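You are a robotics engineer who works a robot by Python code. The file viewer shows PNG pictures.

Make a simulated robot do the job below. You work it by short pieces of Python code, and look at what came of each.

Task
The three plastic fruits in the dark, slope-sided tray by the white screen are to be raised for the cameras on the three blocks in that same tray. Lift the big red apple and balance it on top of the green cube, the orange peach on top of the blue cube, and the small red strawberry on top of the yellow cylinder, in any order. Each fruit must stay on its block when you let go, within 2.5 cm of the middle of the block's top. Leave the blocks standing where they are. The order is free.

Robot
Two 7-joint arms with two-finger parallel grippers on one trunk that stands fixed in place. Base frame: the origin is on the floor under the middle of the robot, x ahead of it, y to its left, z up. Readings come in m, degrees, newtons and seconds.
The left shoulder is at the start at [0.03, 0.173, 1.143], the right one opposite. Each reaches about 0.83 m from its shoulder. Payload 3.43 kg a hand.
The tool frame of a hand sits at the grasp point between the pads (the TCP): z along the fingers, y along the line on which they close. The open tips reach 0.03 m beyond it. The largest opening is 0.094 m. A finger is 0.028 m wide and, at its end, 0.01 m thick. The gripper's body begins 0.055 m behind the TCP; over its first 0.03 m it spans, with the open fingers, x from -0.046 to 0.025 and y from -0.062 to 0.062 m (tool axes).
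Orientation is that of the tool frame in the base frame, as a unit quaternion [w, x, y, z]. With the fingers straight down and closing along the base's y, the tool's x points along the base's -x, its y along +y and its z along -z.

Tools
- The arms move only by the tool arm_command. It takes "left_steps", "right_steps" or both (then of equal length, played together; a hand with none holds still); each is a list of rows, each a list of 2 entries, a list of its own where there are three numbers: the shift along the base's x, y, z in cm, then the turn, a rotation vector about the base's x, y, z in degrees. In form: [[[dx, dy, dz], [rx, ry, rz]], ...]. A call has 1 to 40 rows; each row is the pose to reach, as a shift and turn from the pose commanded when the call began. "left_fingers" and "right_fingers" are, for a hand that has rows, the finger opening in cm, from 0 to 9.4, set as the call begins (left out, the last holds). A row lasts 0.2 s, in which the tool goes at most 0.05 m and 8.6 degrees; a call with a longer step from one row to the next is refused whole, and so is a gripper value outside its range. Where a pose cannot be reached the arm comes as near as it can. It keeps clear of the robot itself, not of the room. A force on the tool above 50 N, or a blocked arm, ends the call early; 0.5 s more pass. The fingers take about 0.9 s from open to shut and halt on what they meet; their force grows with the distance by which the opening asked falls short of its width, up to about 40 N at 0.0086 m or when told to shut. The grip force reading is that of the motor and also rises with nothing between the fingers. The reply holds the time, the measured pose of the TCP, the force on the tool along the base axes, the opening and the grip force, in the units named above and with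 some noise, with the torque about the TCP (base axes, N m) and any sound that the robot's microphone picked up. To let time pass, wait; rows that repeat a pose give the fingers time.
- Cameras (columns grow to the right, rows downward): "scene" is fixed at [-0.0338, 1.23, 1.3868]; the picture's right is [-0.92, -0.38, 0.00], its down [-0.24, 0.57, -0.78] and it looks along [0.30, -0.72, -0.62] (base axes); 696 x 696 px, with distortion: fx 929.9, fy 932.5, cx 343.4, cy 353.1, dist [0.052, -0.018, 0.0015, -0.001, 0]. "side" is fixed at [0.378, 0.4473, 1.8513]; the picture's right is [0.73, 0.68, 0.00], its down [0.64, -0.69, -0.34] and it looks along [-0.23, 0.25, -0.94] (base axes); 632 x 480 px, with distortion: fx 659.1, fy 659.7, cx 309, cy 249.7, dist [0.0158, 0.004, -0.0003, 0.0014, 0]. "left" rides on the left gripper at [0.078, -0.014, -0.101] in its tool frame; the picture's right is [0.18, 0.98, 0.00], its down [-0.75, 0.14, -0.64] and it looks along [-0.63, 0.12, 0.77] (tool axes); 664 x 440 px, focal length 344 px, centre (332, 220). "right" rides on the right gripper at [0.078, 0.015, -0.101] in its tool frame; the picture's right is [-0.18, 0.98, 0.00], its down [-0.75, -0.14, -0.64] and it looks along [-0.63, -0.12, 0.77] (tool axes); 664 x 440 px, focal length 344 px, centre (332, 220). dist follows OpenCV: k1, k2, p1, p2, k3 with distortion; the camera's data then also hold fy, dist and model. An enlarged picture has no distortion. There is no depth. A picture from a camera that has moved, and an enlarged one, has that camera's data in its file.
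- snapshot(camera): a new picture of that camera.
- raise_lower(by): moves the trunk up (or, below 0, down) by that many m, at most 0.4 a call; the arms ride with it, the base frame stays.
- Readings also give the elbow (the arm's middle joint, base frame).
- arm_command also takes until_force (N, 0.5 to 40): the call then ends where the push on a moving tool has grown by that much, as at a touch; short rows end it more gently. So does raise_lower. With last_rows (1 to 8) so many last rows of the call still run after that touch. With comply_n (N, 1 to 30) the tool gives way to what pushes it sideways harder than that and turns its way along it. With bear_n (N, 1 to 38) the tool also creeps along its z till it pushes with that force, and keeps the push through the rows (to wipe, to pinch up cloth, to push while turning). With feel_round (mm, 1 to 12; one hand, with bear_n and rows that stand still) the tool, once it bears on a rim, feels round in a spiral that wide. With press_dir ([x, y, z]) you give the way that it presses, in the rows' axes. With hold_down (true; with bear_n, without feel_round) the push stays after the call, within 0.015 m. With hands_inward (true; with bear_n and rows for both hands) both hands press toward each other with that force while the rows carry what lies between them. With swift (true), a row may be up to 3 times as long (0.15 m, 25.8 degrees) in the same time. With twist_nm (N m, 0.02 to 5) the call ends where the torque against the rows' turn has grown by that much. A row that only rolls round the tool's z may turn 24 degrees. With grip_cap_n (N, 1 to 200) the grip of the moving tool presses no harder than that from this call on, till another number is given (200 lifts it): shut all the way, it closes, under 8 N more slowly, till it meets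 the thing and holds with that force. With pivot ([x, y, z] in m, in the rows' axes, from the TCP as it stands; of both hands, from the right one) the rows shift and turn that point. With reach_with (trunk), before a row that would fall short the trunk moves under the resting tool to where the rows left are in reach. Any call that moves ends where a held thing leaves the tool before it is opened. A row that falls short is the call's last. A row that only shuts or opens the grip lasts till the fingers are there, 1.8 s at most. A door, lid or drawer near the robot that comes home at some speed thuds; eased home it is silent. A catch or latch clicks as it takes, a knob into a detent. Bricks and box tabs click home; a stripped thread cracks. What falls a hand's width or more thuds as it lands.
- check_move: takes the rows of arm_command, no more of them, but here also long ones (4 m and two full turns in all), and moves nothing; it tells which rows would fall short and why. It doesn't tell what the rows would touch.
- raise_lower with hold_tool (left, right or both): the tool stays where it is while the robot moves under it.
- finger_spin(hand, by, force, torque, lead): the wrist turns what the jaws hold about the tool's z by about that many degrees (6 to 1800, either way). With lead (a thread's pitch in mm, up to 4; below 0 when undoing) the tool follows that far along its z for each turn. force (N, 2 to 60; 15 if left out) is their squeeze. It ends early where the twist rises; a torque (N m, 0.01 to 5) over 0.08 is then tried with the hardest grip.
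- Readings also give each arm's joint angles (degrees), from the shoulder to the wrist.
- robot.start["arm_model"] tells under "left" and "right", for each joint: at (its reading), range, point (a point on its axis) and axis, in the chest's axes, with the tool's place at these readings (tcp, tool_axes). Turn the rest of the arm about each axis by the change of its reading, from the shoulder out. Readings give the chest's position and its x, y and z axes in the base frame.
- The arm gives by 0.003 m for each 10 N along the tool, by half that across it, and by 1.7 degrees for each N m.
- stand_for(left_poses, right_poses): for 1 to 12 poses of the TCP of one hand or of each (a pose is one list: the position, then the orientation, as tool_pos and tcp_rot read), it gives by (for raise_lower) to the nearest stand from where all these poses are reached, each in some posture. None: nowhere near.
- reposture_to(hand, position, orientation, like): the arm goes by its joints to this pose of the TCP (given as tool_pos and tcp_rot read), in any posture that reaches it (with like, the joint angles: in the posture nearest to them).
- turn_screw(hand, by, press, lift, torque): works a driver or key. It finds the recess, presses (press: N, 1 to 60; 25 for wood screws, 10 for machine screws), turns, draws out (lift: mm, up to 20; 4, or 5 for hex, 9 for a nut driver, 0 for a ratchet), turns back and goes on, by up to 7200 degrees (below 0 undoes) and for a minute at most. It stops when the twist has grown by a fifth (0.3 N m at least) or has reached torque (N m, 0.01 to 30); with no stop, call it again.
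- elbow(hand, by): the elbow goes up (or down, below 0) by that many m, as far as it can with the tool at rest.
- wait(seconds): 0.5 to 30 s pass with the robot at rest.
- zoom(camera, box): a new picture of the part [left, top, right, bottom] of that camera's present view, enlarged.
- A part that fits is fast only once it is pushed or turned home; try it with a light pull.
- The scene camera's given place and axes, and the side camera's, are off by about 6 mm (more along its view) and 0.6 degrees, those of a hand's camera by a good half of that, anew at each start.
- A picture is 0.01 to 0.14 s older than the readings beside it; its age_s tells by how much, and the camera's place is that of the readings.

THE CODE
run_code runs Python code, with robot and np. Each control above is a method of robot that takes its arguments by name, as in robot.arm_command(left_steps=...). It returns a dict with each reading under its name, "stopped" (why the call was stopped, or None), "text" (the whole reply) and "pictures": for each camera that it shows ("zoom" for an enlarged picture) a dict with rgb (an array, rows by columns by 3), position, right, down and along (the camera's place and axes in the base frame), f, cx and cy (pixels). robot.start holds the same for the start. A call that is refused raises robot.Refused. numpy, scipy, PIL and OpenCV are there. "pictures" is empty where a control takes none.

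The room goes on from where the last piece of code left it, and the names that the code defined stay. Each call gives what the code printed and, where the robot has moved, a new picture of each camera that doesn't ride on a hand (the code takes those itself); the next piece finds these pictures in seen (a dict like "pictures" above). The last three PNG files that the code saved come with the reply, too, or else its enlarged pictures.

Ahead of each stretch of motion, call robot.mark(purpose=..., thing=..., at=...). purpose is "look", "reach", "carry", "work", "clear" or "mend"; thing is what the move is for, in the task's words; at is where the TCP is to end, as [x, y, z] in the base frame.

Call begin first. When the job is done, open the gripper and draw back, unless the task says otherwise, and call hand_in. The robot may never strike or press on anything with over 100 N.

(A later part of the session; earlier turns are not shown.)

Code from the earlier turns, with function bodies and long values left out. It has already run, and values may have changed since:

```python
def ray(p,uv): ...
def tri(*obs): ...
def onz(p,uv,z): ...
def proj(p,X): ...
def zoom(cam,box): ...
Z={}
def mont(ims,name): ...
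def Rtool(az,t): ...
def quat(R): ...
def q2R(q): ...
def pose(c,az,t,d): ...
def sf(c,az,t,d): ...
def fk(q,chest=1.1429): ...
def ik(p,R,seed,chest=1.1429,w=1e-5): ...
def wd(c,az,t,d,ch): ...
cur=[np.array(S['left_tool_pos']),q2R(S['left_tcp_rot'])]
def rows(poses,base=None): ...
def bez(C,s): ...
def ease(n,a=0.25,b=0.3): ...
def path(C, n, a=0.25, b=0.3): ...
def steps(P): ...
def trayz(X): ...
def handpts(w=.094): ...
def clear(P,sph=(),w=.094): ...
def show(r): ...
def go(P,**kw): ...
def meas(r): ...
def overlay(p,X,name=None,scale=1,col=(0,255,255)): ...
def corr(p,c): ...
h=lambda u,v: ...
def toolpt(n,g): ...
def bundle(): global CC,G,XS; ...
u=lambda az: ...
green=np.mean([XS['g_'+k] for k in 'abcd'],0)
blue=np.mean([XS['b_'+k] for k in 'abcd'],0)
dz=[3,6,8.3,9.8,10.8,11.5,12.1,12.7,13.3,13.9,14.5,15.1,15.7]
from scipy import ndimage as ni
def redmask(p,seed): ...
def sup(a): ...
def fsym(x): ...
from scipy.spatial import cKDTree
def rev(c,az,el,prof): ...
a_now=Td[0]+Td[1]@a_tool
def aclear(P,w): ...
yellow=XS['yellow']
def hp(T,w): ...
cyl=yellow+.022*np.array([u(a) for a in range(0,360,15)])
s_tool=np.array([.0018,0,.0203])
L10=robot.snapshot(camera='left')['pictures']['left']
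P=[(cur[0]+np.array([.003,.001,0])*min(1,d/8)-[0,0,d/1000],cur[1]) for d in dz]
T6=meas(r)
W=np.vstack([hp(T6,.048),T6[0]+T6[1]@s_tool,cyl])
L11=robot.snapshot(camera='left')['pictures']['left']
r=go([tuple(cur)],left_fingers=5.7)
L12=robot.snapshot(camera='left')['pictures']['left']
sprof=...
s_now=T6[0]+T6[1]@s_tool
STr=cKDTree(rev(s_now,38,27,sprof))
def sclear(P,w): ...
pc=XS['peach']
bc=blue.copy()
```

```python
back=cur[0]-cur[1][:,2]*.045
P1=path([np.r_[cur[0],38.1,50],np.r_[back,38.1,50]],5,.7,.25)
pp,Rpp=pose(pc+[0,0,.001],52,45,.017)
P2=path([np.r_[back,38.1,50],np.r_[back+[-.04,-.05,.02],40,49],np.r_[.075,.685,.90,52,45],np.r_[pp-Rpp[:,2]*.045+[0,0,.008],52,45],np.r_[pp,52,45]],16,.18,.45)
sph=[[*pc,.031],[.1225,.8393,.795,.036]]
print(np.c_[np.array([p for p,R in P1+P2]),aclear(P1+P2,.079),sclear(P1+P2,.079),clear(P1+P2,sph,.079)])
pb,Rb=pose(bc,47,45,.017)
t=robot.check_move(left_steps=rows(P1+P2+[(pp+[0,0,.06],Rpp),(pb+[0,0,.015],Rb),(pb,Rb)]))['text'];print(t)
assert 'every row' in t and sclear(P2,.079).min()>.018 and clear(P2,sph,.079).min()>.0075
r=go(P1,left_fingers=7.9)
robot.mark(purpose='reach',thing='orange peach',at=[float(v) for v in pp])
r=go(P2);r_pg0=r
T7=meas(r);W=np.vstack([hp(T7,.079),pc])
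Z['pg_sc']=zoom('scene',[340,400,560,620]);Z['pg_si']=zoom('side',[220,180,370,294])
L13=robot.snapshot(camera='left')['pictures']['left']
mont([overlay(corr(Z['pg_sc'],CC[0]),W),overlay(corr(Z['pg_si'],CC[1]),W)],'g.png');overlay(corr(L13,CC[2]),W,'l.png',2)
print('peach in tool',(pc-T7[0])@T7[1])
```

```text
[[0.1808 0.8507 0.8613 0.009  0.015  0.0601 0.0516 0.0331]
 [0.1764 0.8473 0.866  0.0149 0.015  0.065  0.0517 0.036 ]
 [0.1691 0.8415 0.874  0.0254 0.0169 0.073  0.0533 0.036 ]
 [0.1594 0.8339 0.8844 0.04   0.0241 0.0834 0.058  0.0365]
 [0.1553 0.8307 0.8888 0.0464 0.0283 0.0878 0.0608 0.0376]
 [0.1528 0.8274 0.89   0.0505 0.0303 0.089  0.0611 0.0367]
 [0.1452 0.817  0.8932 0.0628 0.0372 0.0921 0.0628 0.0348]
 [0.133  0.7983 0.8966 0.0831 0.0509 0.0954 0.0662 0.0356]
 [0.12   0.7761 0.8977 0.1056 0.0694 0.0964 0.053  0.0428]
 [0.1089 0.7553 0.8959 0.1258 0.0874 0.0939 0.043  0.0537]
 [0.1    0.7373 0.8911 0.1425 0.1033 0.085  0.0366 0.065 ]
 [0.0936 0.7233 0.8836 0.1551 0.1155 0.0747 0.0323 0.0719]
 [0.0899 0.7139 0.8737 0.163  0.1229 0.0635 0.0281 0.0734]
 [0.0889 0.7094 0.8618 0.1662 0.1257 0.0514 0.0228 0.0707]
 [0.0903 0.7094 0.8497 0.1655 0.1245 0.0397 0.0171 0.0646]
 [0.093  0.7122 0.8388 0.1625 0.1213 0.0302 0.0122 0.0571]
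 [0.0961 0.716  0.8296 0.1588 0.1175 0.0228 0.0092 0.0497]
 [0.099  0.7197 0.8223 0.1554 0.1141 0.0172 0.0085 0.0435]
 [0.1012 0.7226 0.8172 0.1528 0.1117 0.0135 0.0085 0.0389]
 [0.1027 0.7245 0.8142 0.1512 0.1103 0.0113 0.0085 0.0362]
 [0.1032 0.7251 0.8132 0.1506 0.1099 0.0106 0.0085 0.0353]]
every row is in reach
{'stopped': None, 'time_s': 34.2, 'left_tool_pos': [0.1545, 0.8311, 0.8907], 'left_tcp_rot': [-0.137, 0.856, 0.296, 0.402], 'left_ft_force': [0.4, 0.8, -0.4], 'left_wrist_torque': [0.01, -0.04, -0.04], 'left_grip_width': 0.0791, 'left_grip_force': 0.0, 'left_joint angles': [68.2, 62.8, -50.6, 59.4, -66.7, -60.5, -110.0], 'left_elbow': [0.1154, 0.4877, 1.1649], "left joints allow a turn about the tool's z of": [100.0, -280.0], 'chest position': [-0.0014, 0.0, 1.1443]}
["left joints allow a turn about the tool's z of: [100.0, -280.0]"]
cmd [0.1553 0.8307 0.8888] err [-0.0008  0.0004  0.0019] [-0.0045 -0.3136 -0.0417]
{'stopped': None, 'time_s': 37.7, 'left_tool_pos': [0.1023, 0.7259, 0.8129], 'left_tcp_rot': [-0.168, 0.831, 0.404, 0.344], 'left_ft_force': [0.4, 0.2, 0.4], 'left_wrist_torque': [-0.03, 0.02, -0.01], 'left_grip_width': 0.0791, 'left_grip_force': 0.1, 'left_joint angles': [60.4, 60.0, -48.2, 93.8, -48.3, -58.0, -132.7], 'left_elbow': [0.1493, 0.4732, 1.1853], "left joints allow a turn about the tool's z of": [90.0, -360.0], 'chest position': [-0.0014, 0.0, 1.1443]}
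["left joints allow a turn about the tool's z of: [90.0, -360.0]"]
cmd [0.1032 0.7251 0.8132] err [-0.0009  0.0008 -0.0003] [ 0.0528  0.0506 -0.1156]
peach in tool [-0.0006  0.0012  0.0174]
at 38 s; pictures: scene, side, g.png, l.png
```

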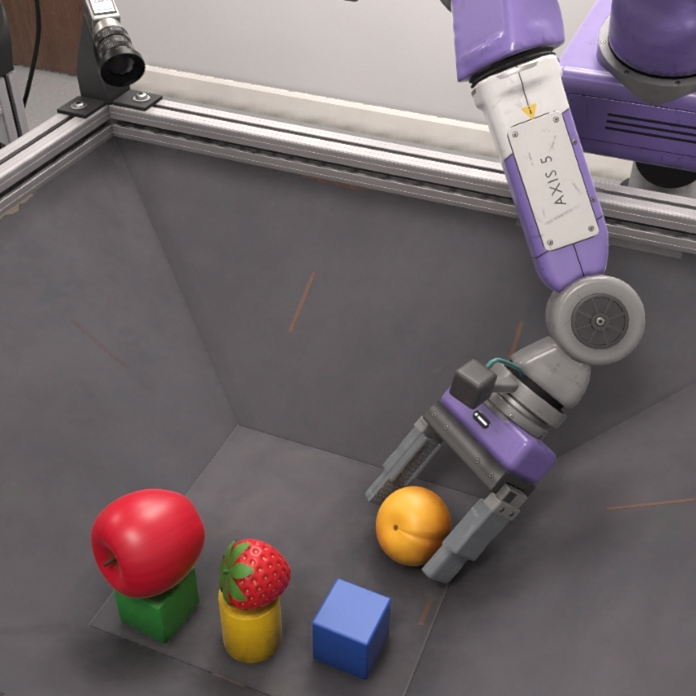

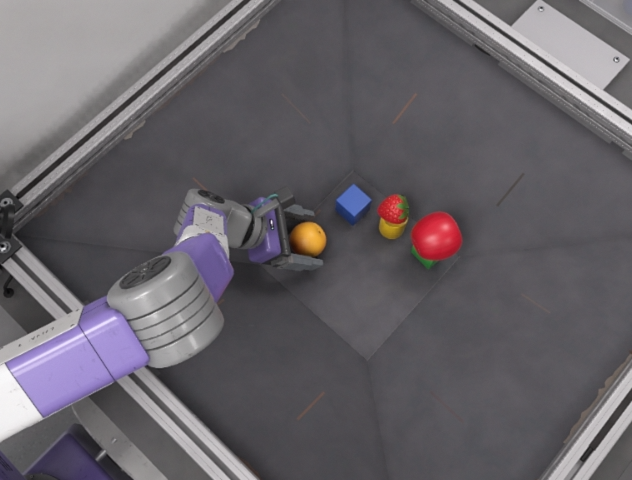

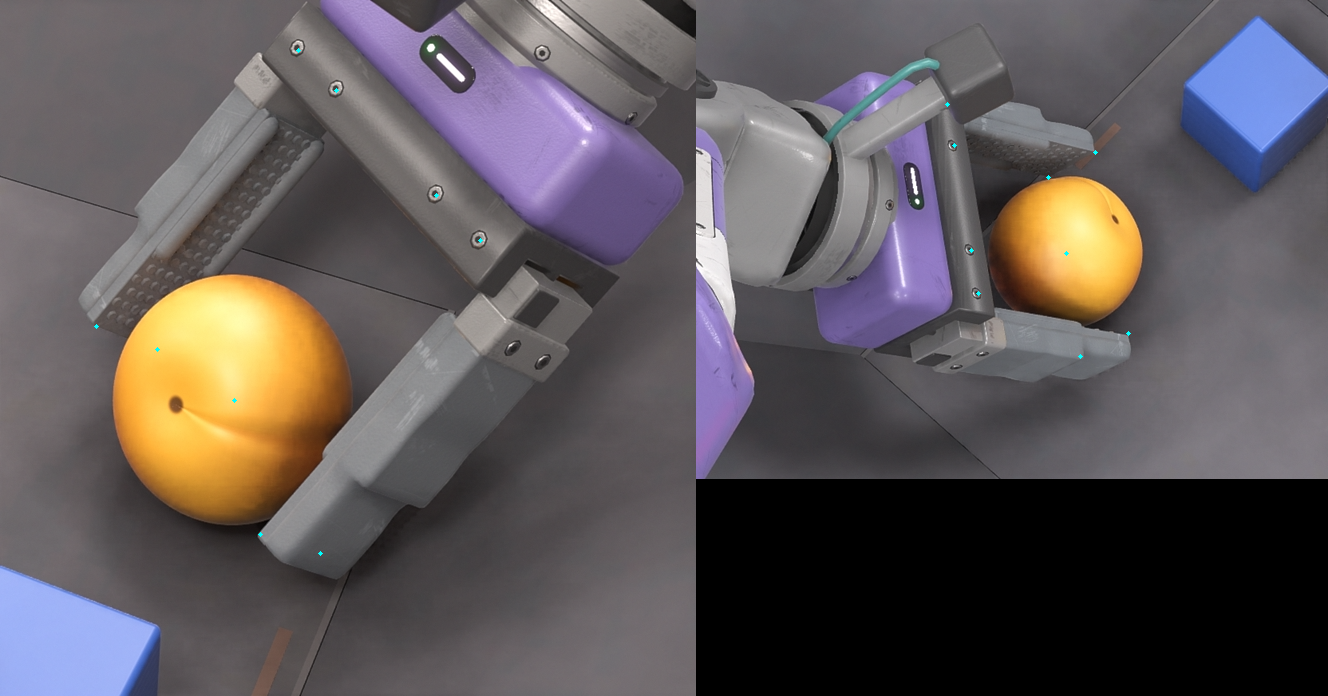

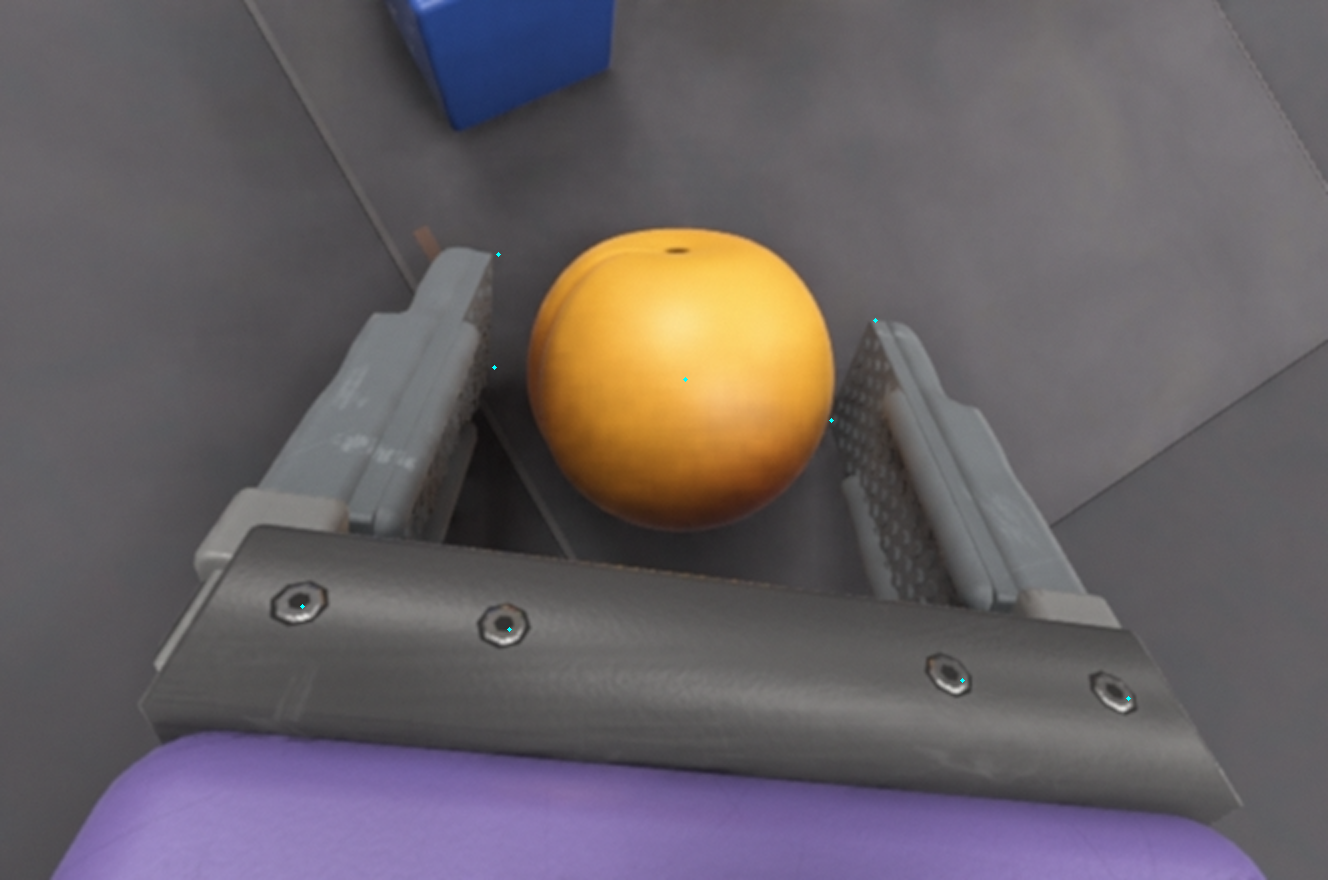

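```python
p_tool=np.array([0,0,.0178]);pb=bc-Rb@p_tool;ph=pb+[0,-.0005,.013]
C=[np.r_[cur[0],52,45],np.r_[cur[0]+[0,0,.08],52,45],np.r_[ph+[-.012,-.03,.028],47,45],np.r_[ph,47,45]]
P=path(C,12,.25,.4)
print(np.c_[np.array([p+R@p_tool for p,R in P]),sclear(P,.062),clear(P,[[.195,.862,.812,.025]],.062),[STr.query(p+R@p_tool)[0]-.031 for p,R in P]])
t=robot.check_move(left_steps=rows(P+[(pb,Rb)]))['text'];print(t)
assert 'every row' in t and sclear(P,.062).min()>.014
r=go([tuple(cur)],left_fingers=0,grip_cap_n=12);r_pg=r
assert .056<r['left_grip_width']<.066
L14=robot.snapshot(camera='left')['pictures']['left']
robot.mark(purpose='carry',thing='orange peach',at=[float(v) for v in pb])
r=go(P);r_ph=r
T8=meas(r);W=np.vstack([hp(T8,.061),T8[0]+T8[1]@p_tool]+[XS['b_'+k] for k in 'abcd'])
Z['ph_sc']=zoom('scene',[240,450,470,680]);Z['ph_si']=zoom('side',[280,140,430,254])
L15=robot.snapshot(camera='left')['pictures']['left']
mont([overlay(corr(Z['ph_sc'],CC[0]),W),overlay(corr(Z['ph_si'],CC[1]),W)],'g.png');mont([L14['rgb'],L15['rgb']],'l.png')
print(T8[0]+T8[1]@p_tool,blue)
```

```text
[[0.1109 0.7351 0.8055 0.1072 0.0159 0.1097 0.0949]
 [0.1109 0.7365 0.8189 0.1036 0.0294 0.1089 0.0913]
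 [0.111  0.7419 0.8376 0.0985 0.0481 0.1074 0.0854]
 [0.1112 0.7527 0.8544 0.0927 0.0649 0.1048 0.0775]
 [0.1117 0.7669 0.8655 0.0864 0.076  0.0992 0.0683]
 [0.1127 0.7832 0.8714 0.0738 0.0819 0.0895 0.0575]
 [0.1144 0.8003 0.8726 0.06   0.0831 0.0778 0.0462]
 [0.1166 0.8158 0.8699 0.0464 0.0804 0.0656 0.0355]
 [0.1188 0.8269 0.8655 0.0357 0.076  0.0555 0.0276]
 [0.1207 0.8339 0.8612 0.0281 0.0717 0.0479 0.0223]
 [0.122  0.8377 0.8582 0.0236 0.0687 0.0433 0.0193]
 [0.1225 0.8388 0.8572 0.0221 0.0676 0.0417 0.0183]]
every row is in reach
{'stopped': None, 'time_s': 39.7, 'left_tool_pos': [0.1023, 0.726, 0.8129], 'left_tcp_rot': [-0.168, 0.831, 0.404, 0.344], 'left_ft_force': [-0.7, -0.6, 0.0], 'left_mean force': [-0.03, 0.02, -0.04], 'left_wrist_torque': [0.02, -0.01, 0.0], 'left_grip_width': 0.061, 'left_grip_force': 8.3, 'left_joint angles': [60.4, 60.0, -48.2, 93.8, -48.3, -58.0, -132.7], 'left_elbow': [0.1493, 0.4732, 1.1853], "left joints allow a turn about the tool's z of": [90.0, -360.0], 'chest position': [-0.0014, 0.0, 1.1443]}
["left joints allow a turn about the tool's z of: [90.0, -360.0]"]
cmd [0.1032 0.7251 0.8132] err [-0.0009  0.0009 -0.0003] [ 0.0528  0.0506 -0.1156]
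{'stopped': None, 'time_s': 42.6, 'left_tool_pos': [0.1124, 0.8308, 0.8711], 'left_tcp_rot': [-0.153, 0.846, 0.369, 0.354], 'left_ft_force': [0.0, 0.2, -0.9], 'left_wrist_torque': [0.03, 0.03, 0.01], 'left_grip_width': 0.061, 'left_grip_force': 8.3, 'left_joint angles': [68.6, 62.3, -50.6, 63.1, -67.9, -54.6, -106.3], 'left_elbow': [0.1129, 0.4881, 1.1688], "left joints allow a turn about the tool's z of": [70.0, -280.0], 'chest position': [-0.0014, 0.0, 1.1443]}
["left joints allow a turn about the tool's z of: [70.0, -280.0]"]
cmd [0.1139 0.8296 0.8697] err [-0.0015  0.0012  0.0014] [ 0.166  -0.3405  0.0744]
[0.121  0.8401 0.8586] [0.1225 0.8393 0.8132]
at 43 s; pictures: scene, side, g.png, l.png
```

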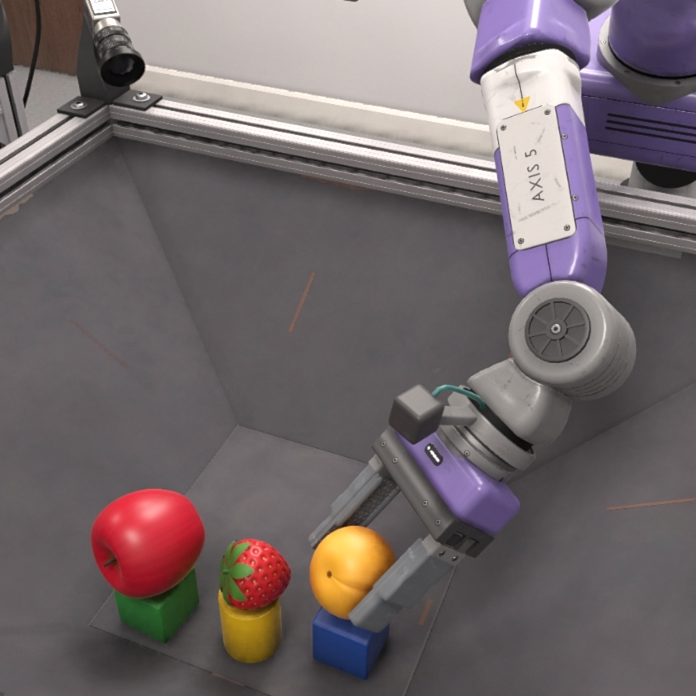

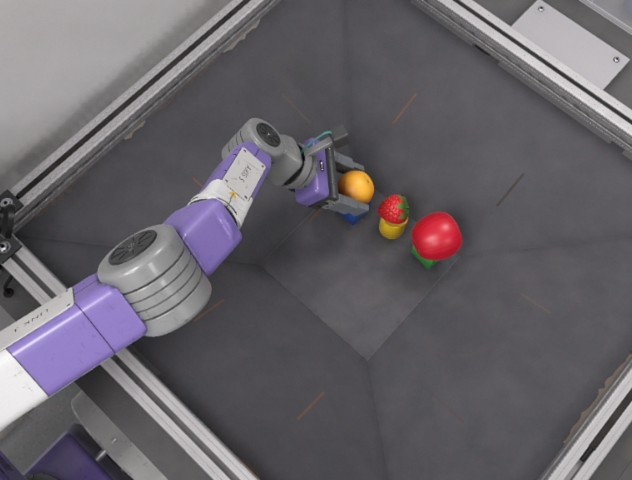

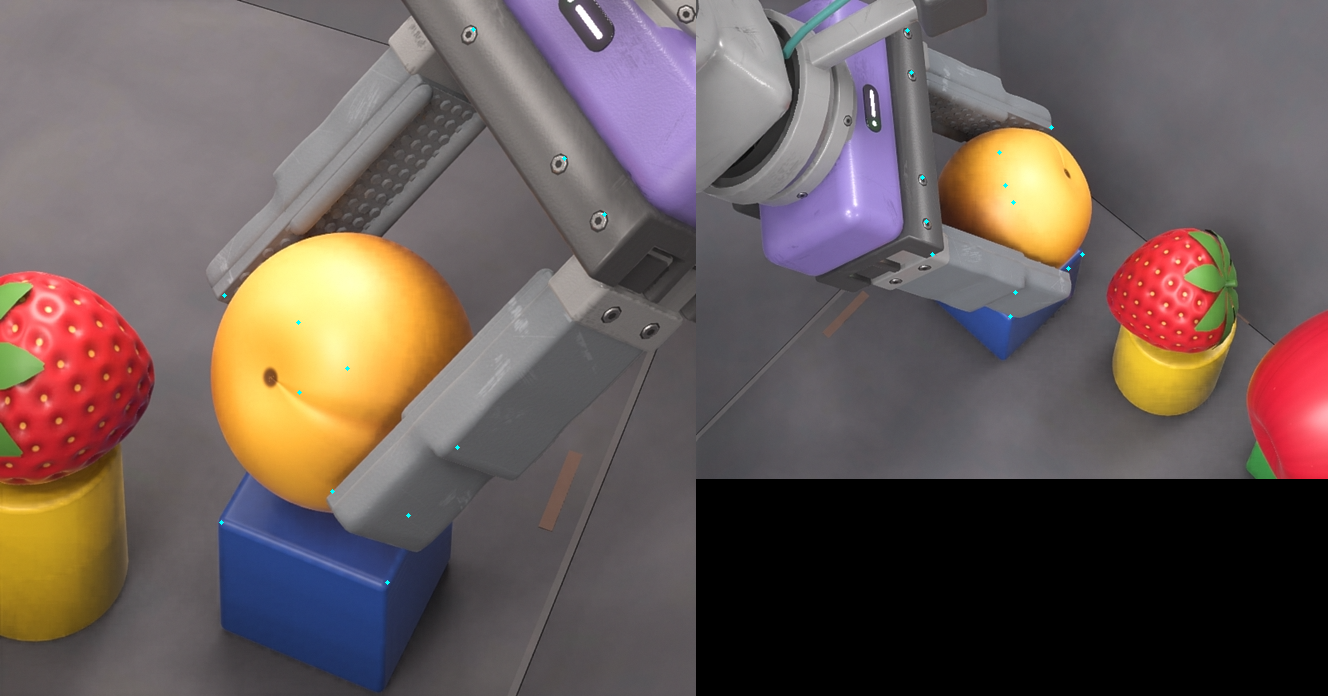

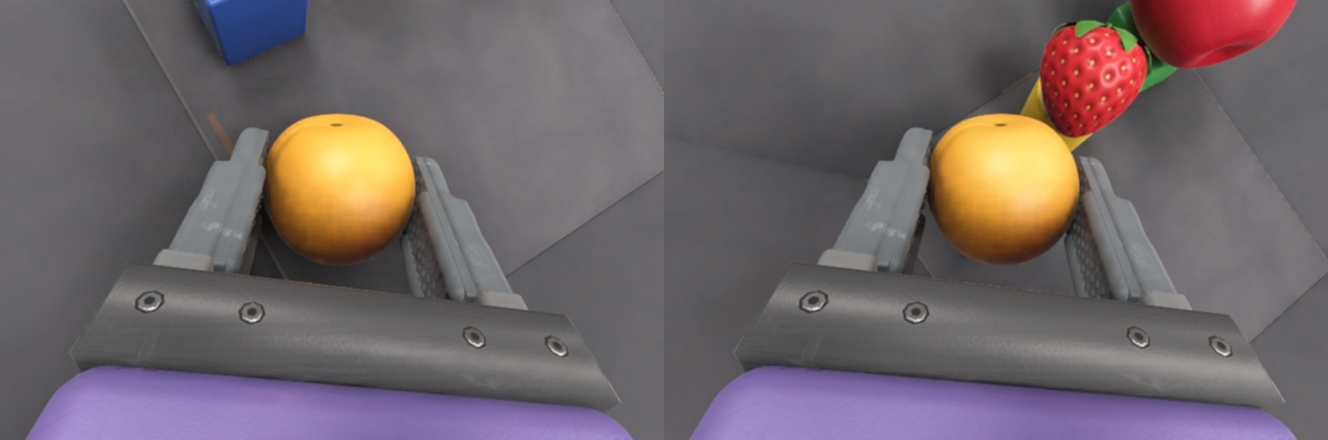

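```python
dz2=[3,6.5,9,10.6,11.6,12.3,12.9,13.5,14.1,14.7,15.3,15.9,16.5,17.1]
P=[(cur[0]-[0,0,d/1000],cur[1]) for d in dz2]
r=go(P,until_force=1.5);r_pd=r
Z['pd_sc']=zoom('scene',[240,450,470,680])
if r['stopped'] and abs(r['left_tool_pos'][2]-.8568)<.002 and np.linalg.norm(r['left_ft_force'])<3:
    robot.mark(purpose='clear',thing='orange peach',at=[float(v) for v in cur[0]-cur[1][:,2]*.05+[0,-.07,.07]])
    r=go([tuple(cur)],left_fingers=7.0);r_pr=r
Z['pr_sc']=zoom('scene',[240,450,470,680])
L16=robot.snapshot(camera='left')['pictures']['left']
mont([Z['pd_sc']['rgb'],Z['pr_sc']['rgb']],'g.png');mont([L15['rgb'],L16['rgb']],'l.png')
```

```text
{'stopped': "stopped in row 7 (left hand): the force on the tool changed by as much as was asked; the commanded pose now lies on the row's line, as far along as the tool got", 'time_s': 44.4, 'left_tool_pos': [0.1138, 0.8294, 0.8578], 'left_tcp_rot': [-0.153, 0.846, 0.369, 0.354], 'left_ft_force': [-0.3, -0.2, 0.4], 'left_wrist_torque': [-0.01, 0.05, 0.01], 'left_grip_width': 0.061, 'left_grip_force': 8.3, 'left_joint angles': [69.3, 63.8, -50.0, 62.0, -67.0, -54.1, -106.9], 'left_elbow': [0.1125, 0.4867, 1.1599], "left joints allow a turn about the tool's z of": [70.0, -280.0], 'chest position': [-0.0014, 0.0, 1.1443]}
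["left joints allow a turn about the tool's z of: [70.0, -280.0]", "stopped in row 7 (left hand): the force on the tool changed by as much as was asked; the commanded pose now lies on the row's line, as far along as the tool got"]
cmd [0.1138 0.8294 0.8578] err [0. 0. 0.] [0. 0. 0.]
{'stopped': None, 'time_s': 45.2, 'left_tool_pos': [0.1127, 0.83, 0.8586], 'left_tcp_rot': [-0.153, 0.846, 0.369, 0.354], 'left_ft_force': [0.1, -0.6, 0.4], 'left_mean force': [0.21, 0.08, -0.03], 'left_wrist_torque': [0.02, 0.03, -0.02], 'left_grip_width': 0.0699, 'left_grip_force': 0.1, 'left_joint angles': [69.1, 63.7, -50.0, 62.4, -66.9, -54.1, -107.2], 'left_elbow': [0.11, 0.4897, 1.1612], "left joints allow a turn about the tool's z of": [70.0, -280.0], 'chest position': [-0.0014, 0.0, 1.1443]}
["left joints allow a turn about the tool's z of: [70.0, -280.0]"]
cmd [0.1138 0.8294 0.8578] err [-0.0011  0.0006  0.0008] [0. 0. 0.]
at 45 s; pictures: scene, side, g.png, l.png
```

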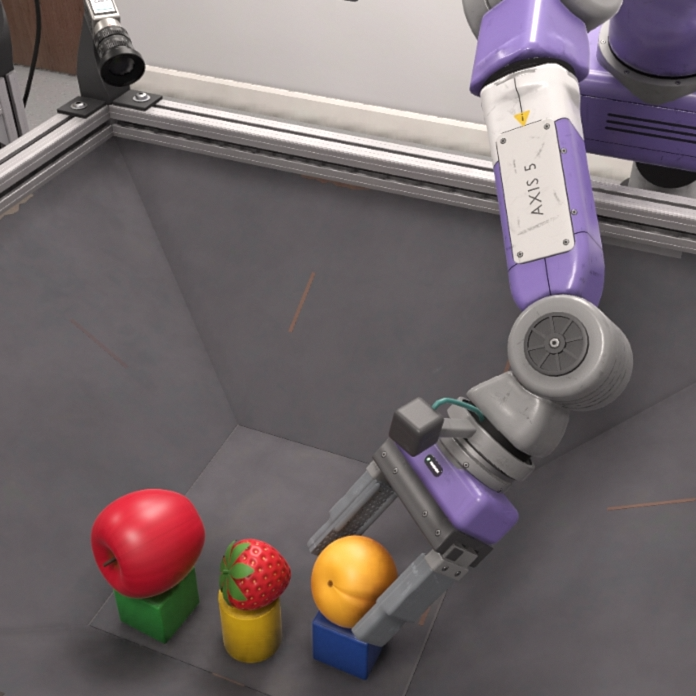

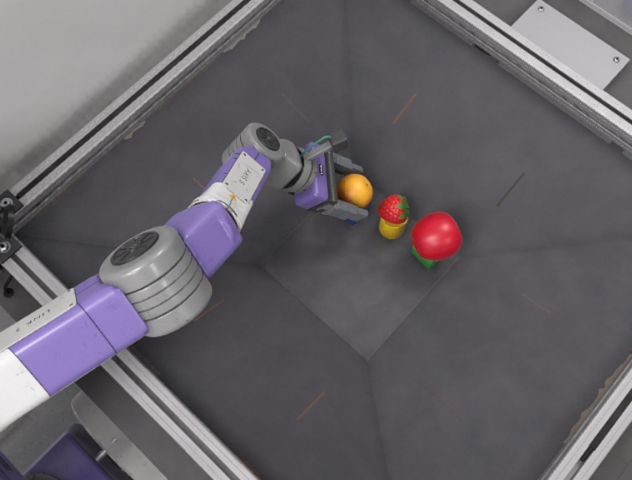

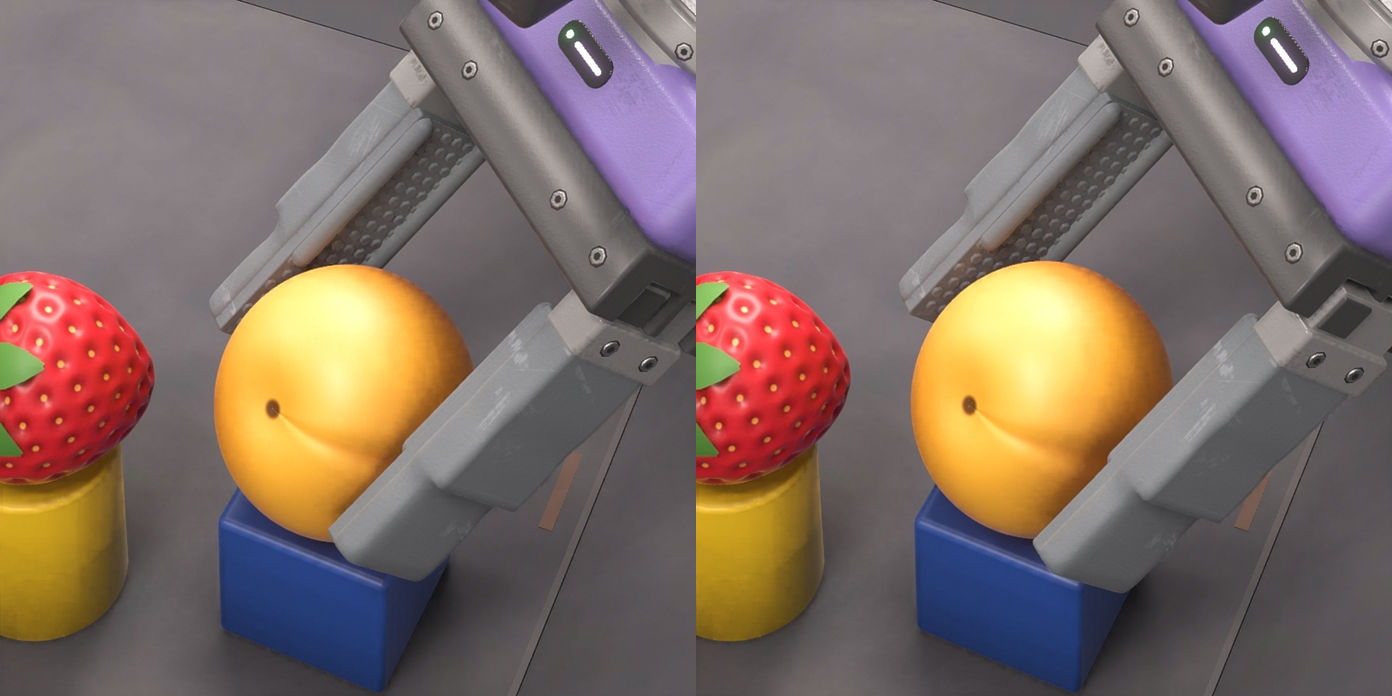

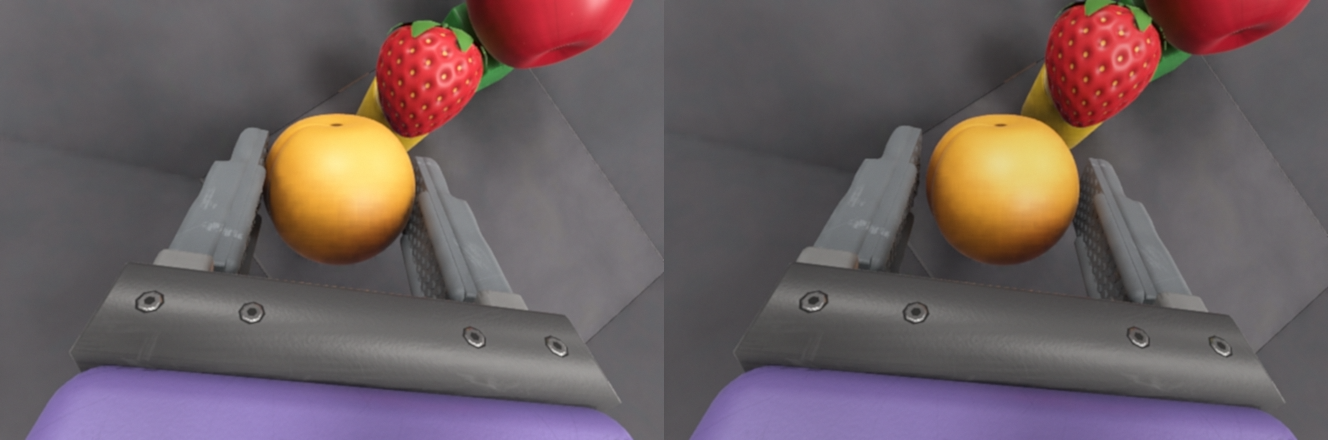

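```python
end=cur[0]-cur[1][:,2]*.05+[0,-.07,.07]
P=path([np.r_[cur[0],47,45],np.r_[cur[0]-cur[1][:,2]*.04,47,45],np.r_[cur[0]-cur[1][:,2]*.075,47,45],np.r_[end,50,45]],10,.5,.3)
print(sclear([tuple(cur)]+P,.09),clear(P,[[*bc,.031]],.07).T)
t=robot.check_move(left_steps=rows(P))['text'];print(t);assert 'every row' in t and sclear([tuple(cur)]+P,.09).min()>.012
r=go(P,left_fingers=9.0)
F1=zoom('scene',[80,420,420,696]);F2=zoom('side',[310,160,480,289])
def cen(p,uv,kind):
    im=p['rgb'].astype(int);R_,G_,B_=im[...,0],im[...,1],im[...,2]
    m=(R_-G_>35)&(R_>1.25*G_)&(G_-B_<25) if kind=='r' else (R_-B_>45)&(G_-B_>12)&(R_>G_-5)
    m=ni.binary_fill_holes(ni.binary_opening(m,iterations=2));l,n=ni.label(m);yy,xx=np.nonzero(l==l[int(uv[1]),int(uv[0])]);return xx.mean()+.5,yy.mean()+.5
f1,f2=corr(F1,CC[0]),corr(F2,CC[1])
for nm,X,k,blk in (('apple',a_now,'r',green),('peach',bc,'o',blue),('strawberry',s_now-u(38)*.012,'r',yellow)):
    c,e=tri((f1,cen(f1,proj(f1,X),k)),(f2,cen(f2,proj(f2,X),k)));print(nm,c,np.round(e,4),'off',np.linalg.norm((c-blk)[:2]).round(4),'above',(c-blk)[2].round(4))
W=np.vstack([[XS[a+k] for a in('g_','b_') for k in 'abcd'],cyl])
mont([overlay(f1,W),overlay(f2,W)],'g.png')
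```

```text
[0.02   0.0217 0.0267 0.0352 0.0476 0.0645 0.085  0.1081 0.1309 0.1465
 0.1509] [[0.0571 0.0613 0.0682 0.0761 0.0855 0.0988 0.1163 0.1352 0.1486 0.1535]
 [0.0036 0.0036 0.0041 0.0085 0.0188 0.0344 0.0544 0.0753 0.0901 0.0954]]
every row is in reach
{'stopped': None, 'time_s': 47.7, 'left_tool_pos': [0.0886, 0.7338, 0.9635], 'left_tcp_rot': [-0.163, 0.837, 0.392, 0.345], 'left_ft_force': [-0.1, -0.8, -0.3], 'left_wrist_torque': [0.0, 0.02, -0.01], 'left_grip_width': 0.0899, 'left_grip_force': 0.0, 'left_joint angles': [53.8, 39.5, -57.8, 100.6, -69.6, -56.8, -121.6], 'left_elbow': [0.1377, 0.4363, 1.2999], "left joints allow a turn about the tool's z of": [120.0, -300.0], 'chest position': [-0.0014, -0.0001, 1.1443]}
["left joints allow a turn about the tool's z of: [120.0, -300.0]"]
cmd [0.0895 0.7334 0.9629] err [-0.0009  0.0004  0.0006] [-0.0156  0.1909  0.2476]
apple [0.2747 0.8674 0.8511] [0.0003 0.0003] off 0.0016 above 0.0378
peach [0.1214 0.8385 0.8454] [0.0004 0.0004] off 0.0013 above 0.0321
strawberry [0.1869 0.8569 0.8419] [0.0004 0.0004] off 0.0099 above 0.0191
at 48 s; pictures: scene, side, g.png
```

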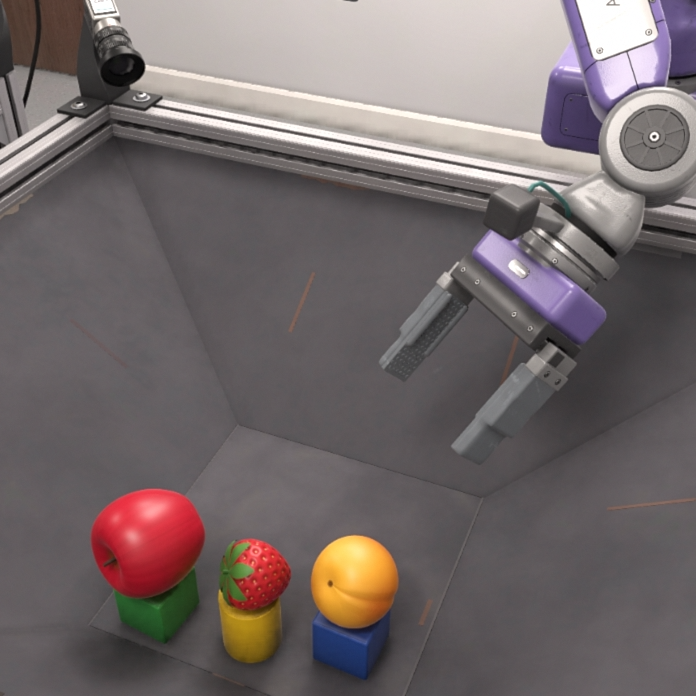

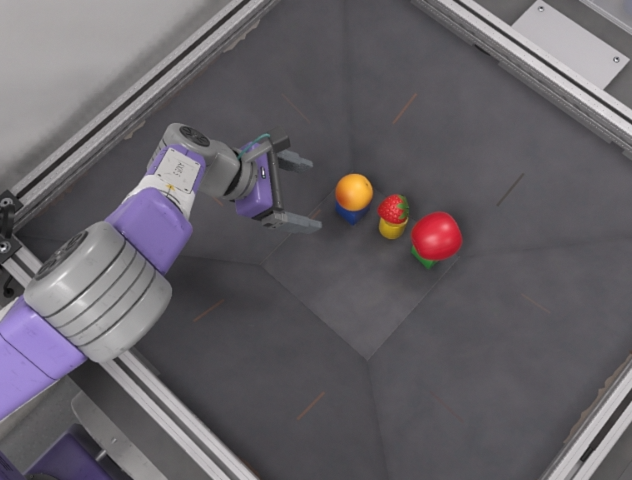

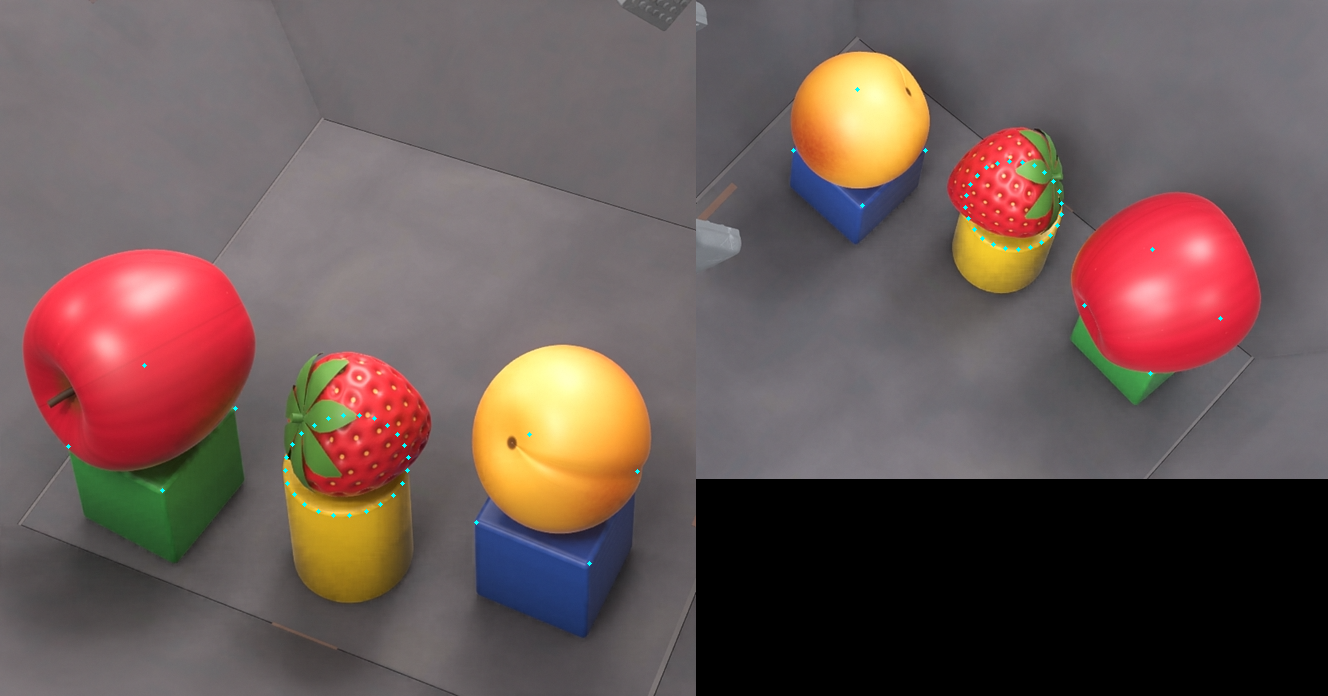

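```python
r=robot.wait(seconds=2)
F3=zoom('scene',[80,420,420,696]);f3=corr(F3,CC[0])
for nm,X,k in (('apple',a_now,'r'),('peach',bc,'o'),('strawberry',s_now-u(38)*.012,'r')):
    print(nm,np.array(cen(f3,proj(f3,X),k))-cen(f1,proj(f1,X),k))
```

```text
apple [0.0062 0.0188]
peach [0.0131 0.0029]
strawberry [ 0.0225 -0.015 ]
at 50 s; pictures: scene, side, 136_zoom.png
```

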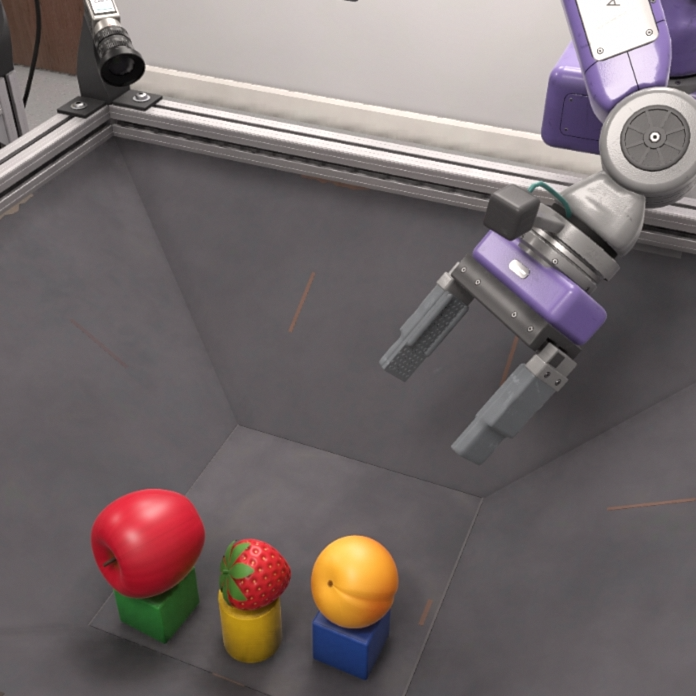

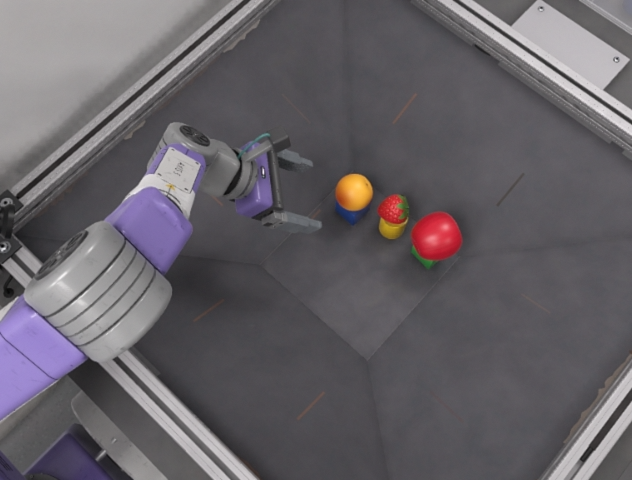

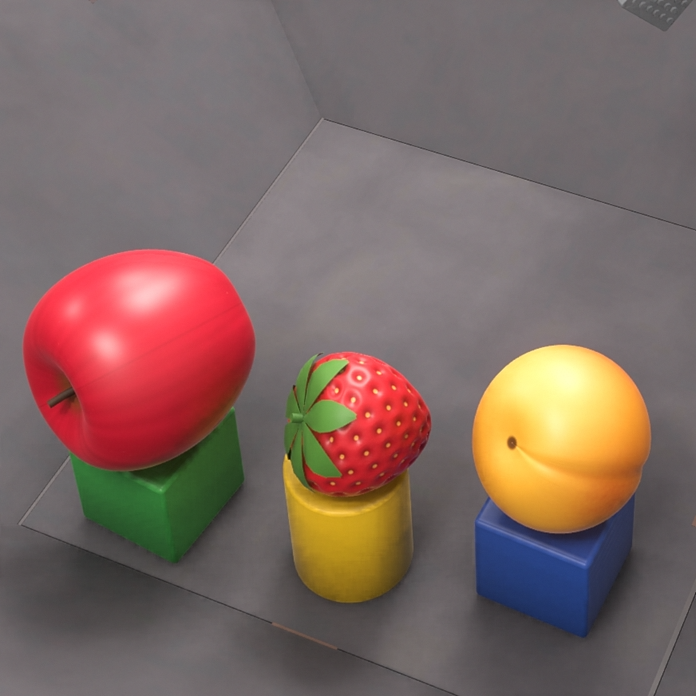

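Request:
hand_in()

```text
Handed in.
```

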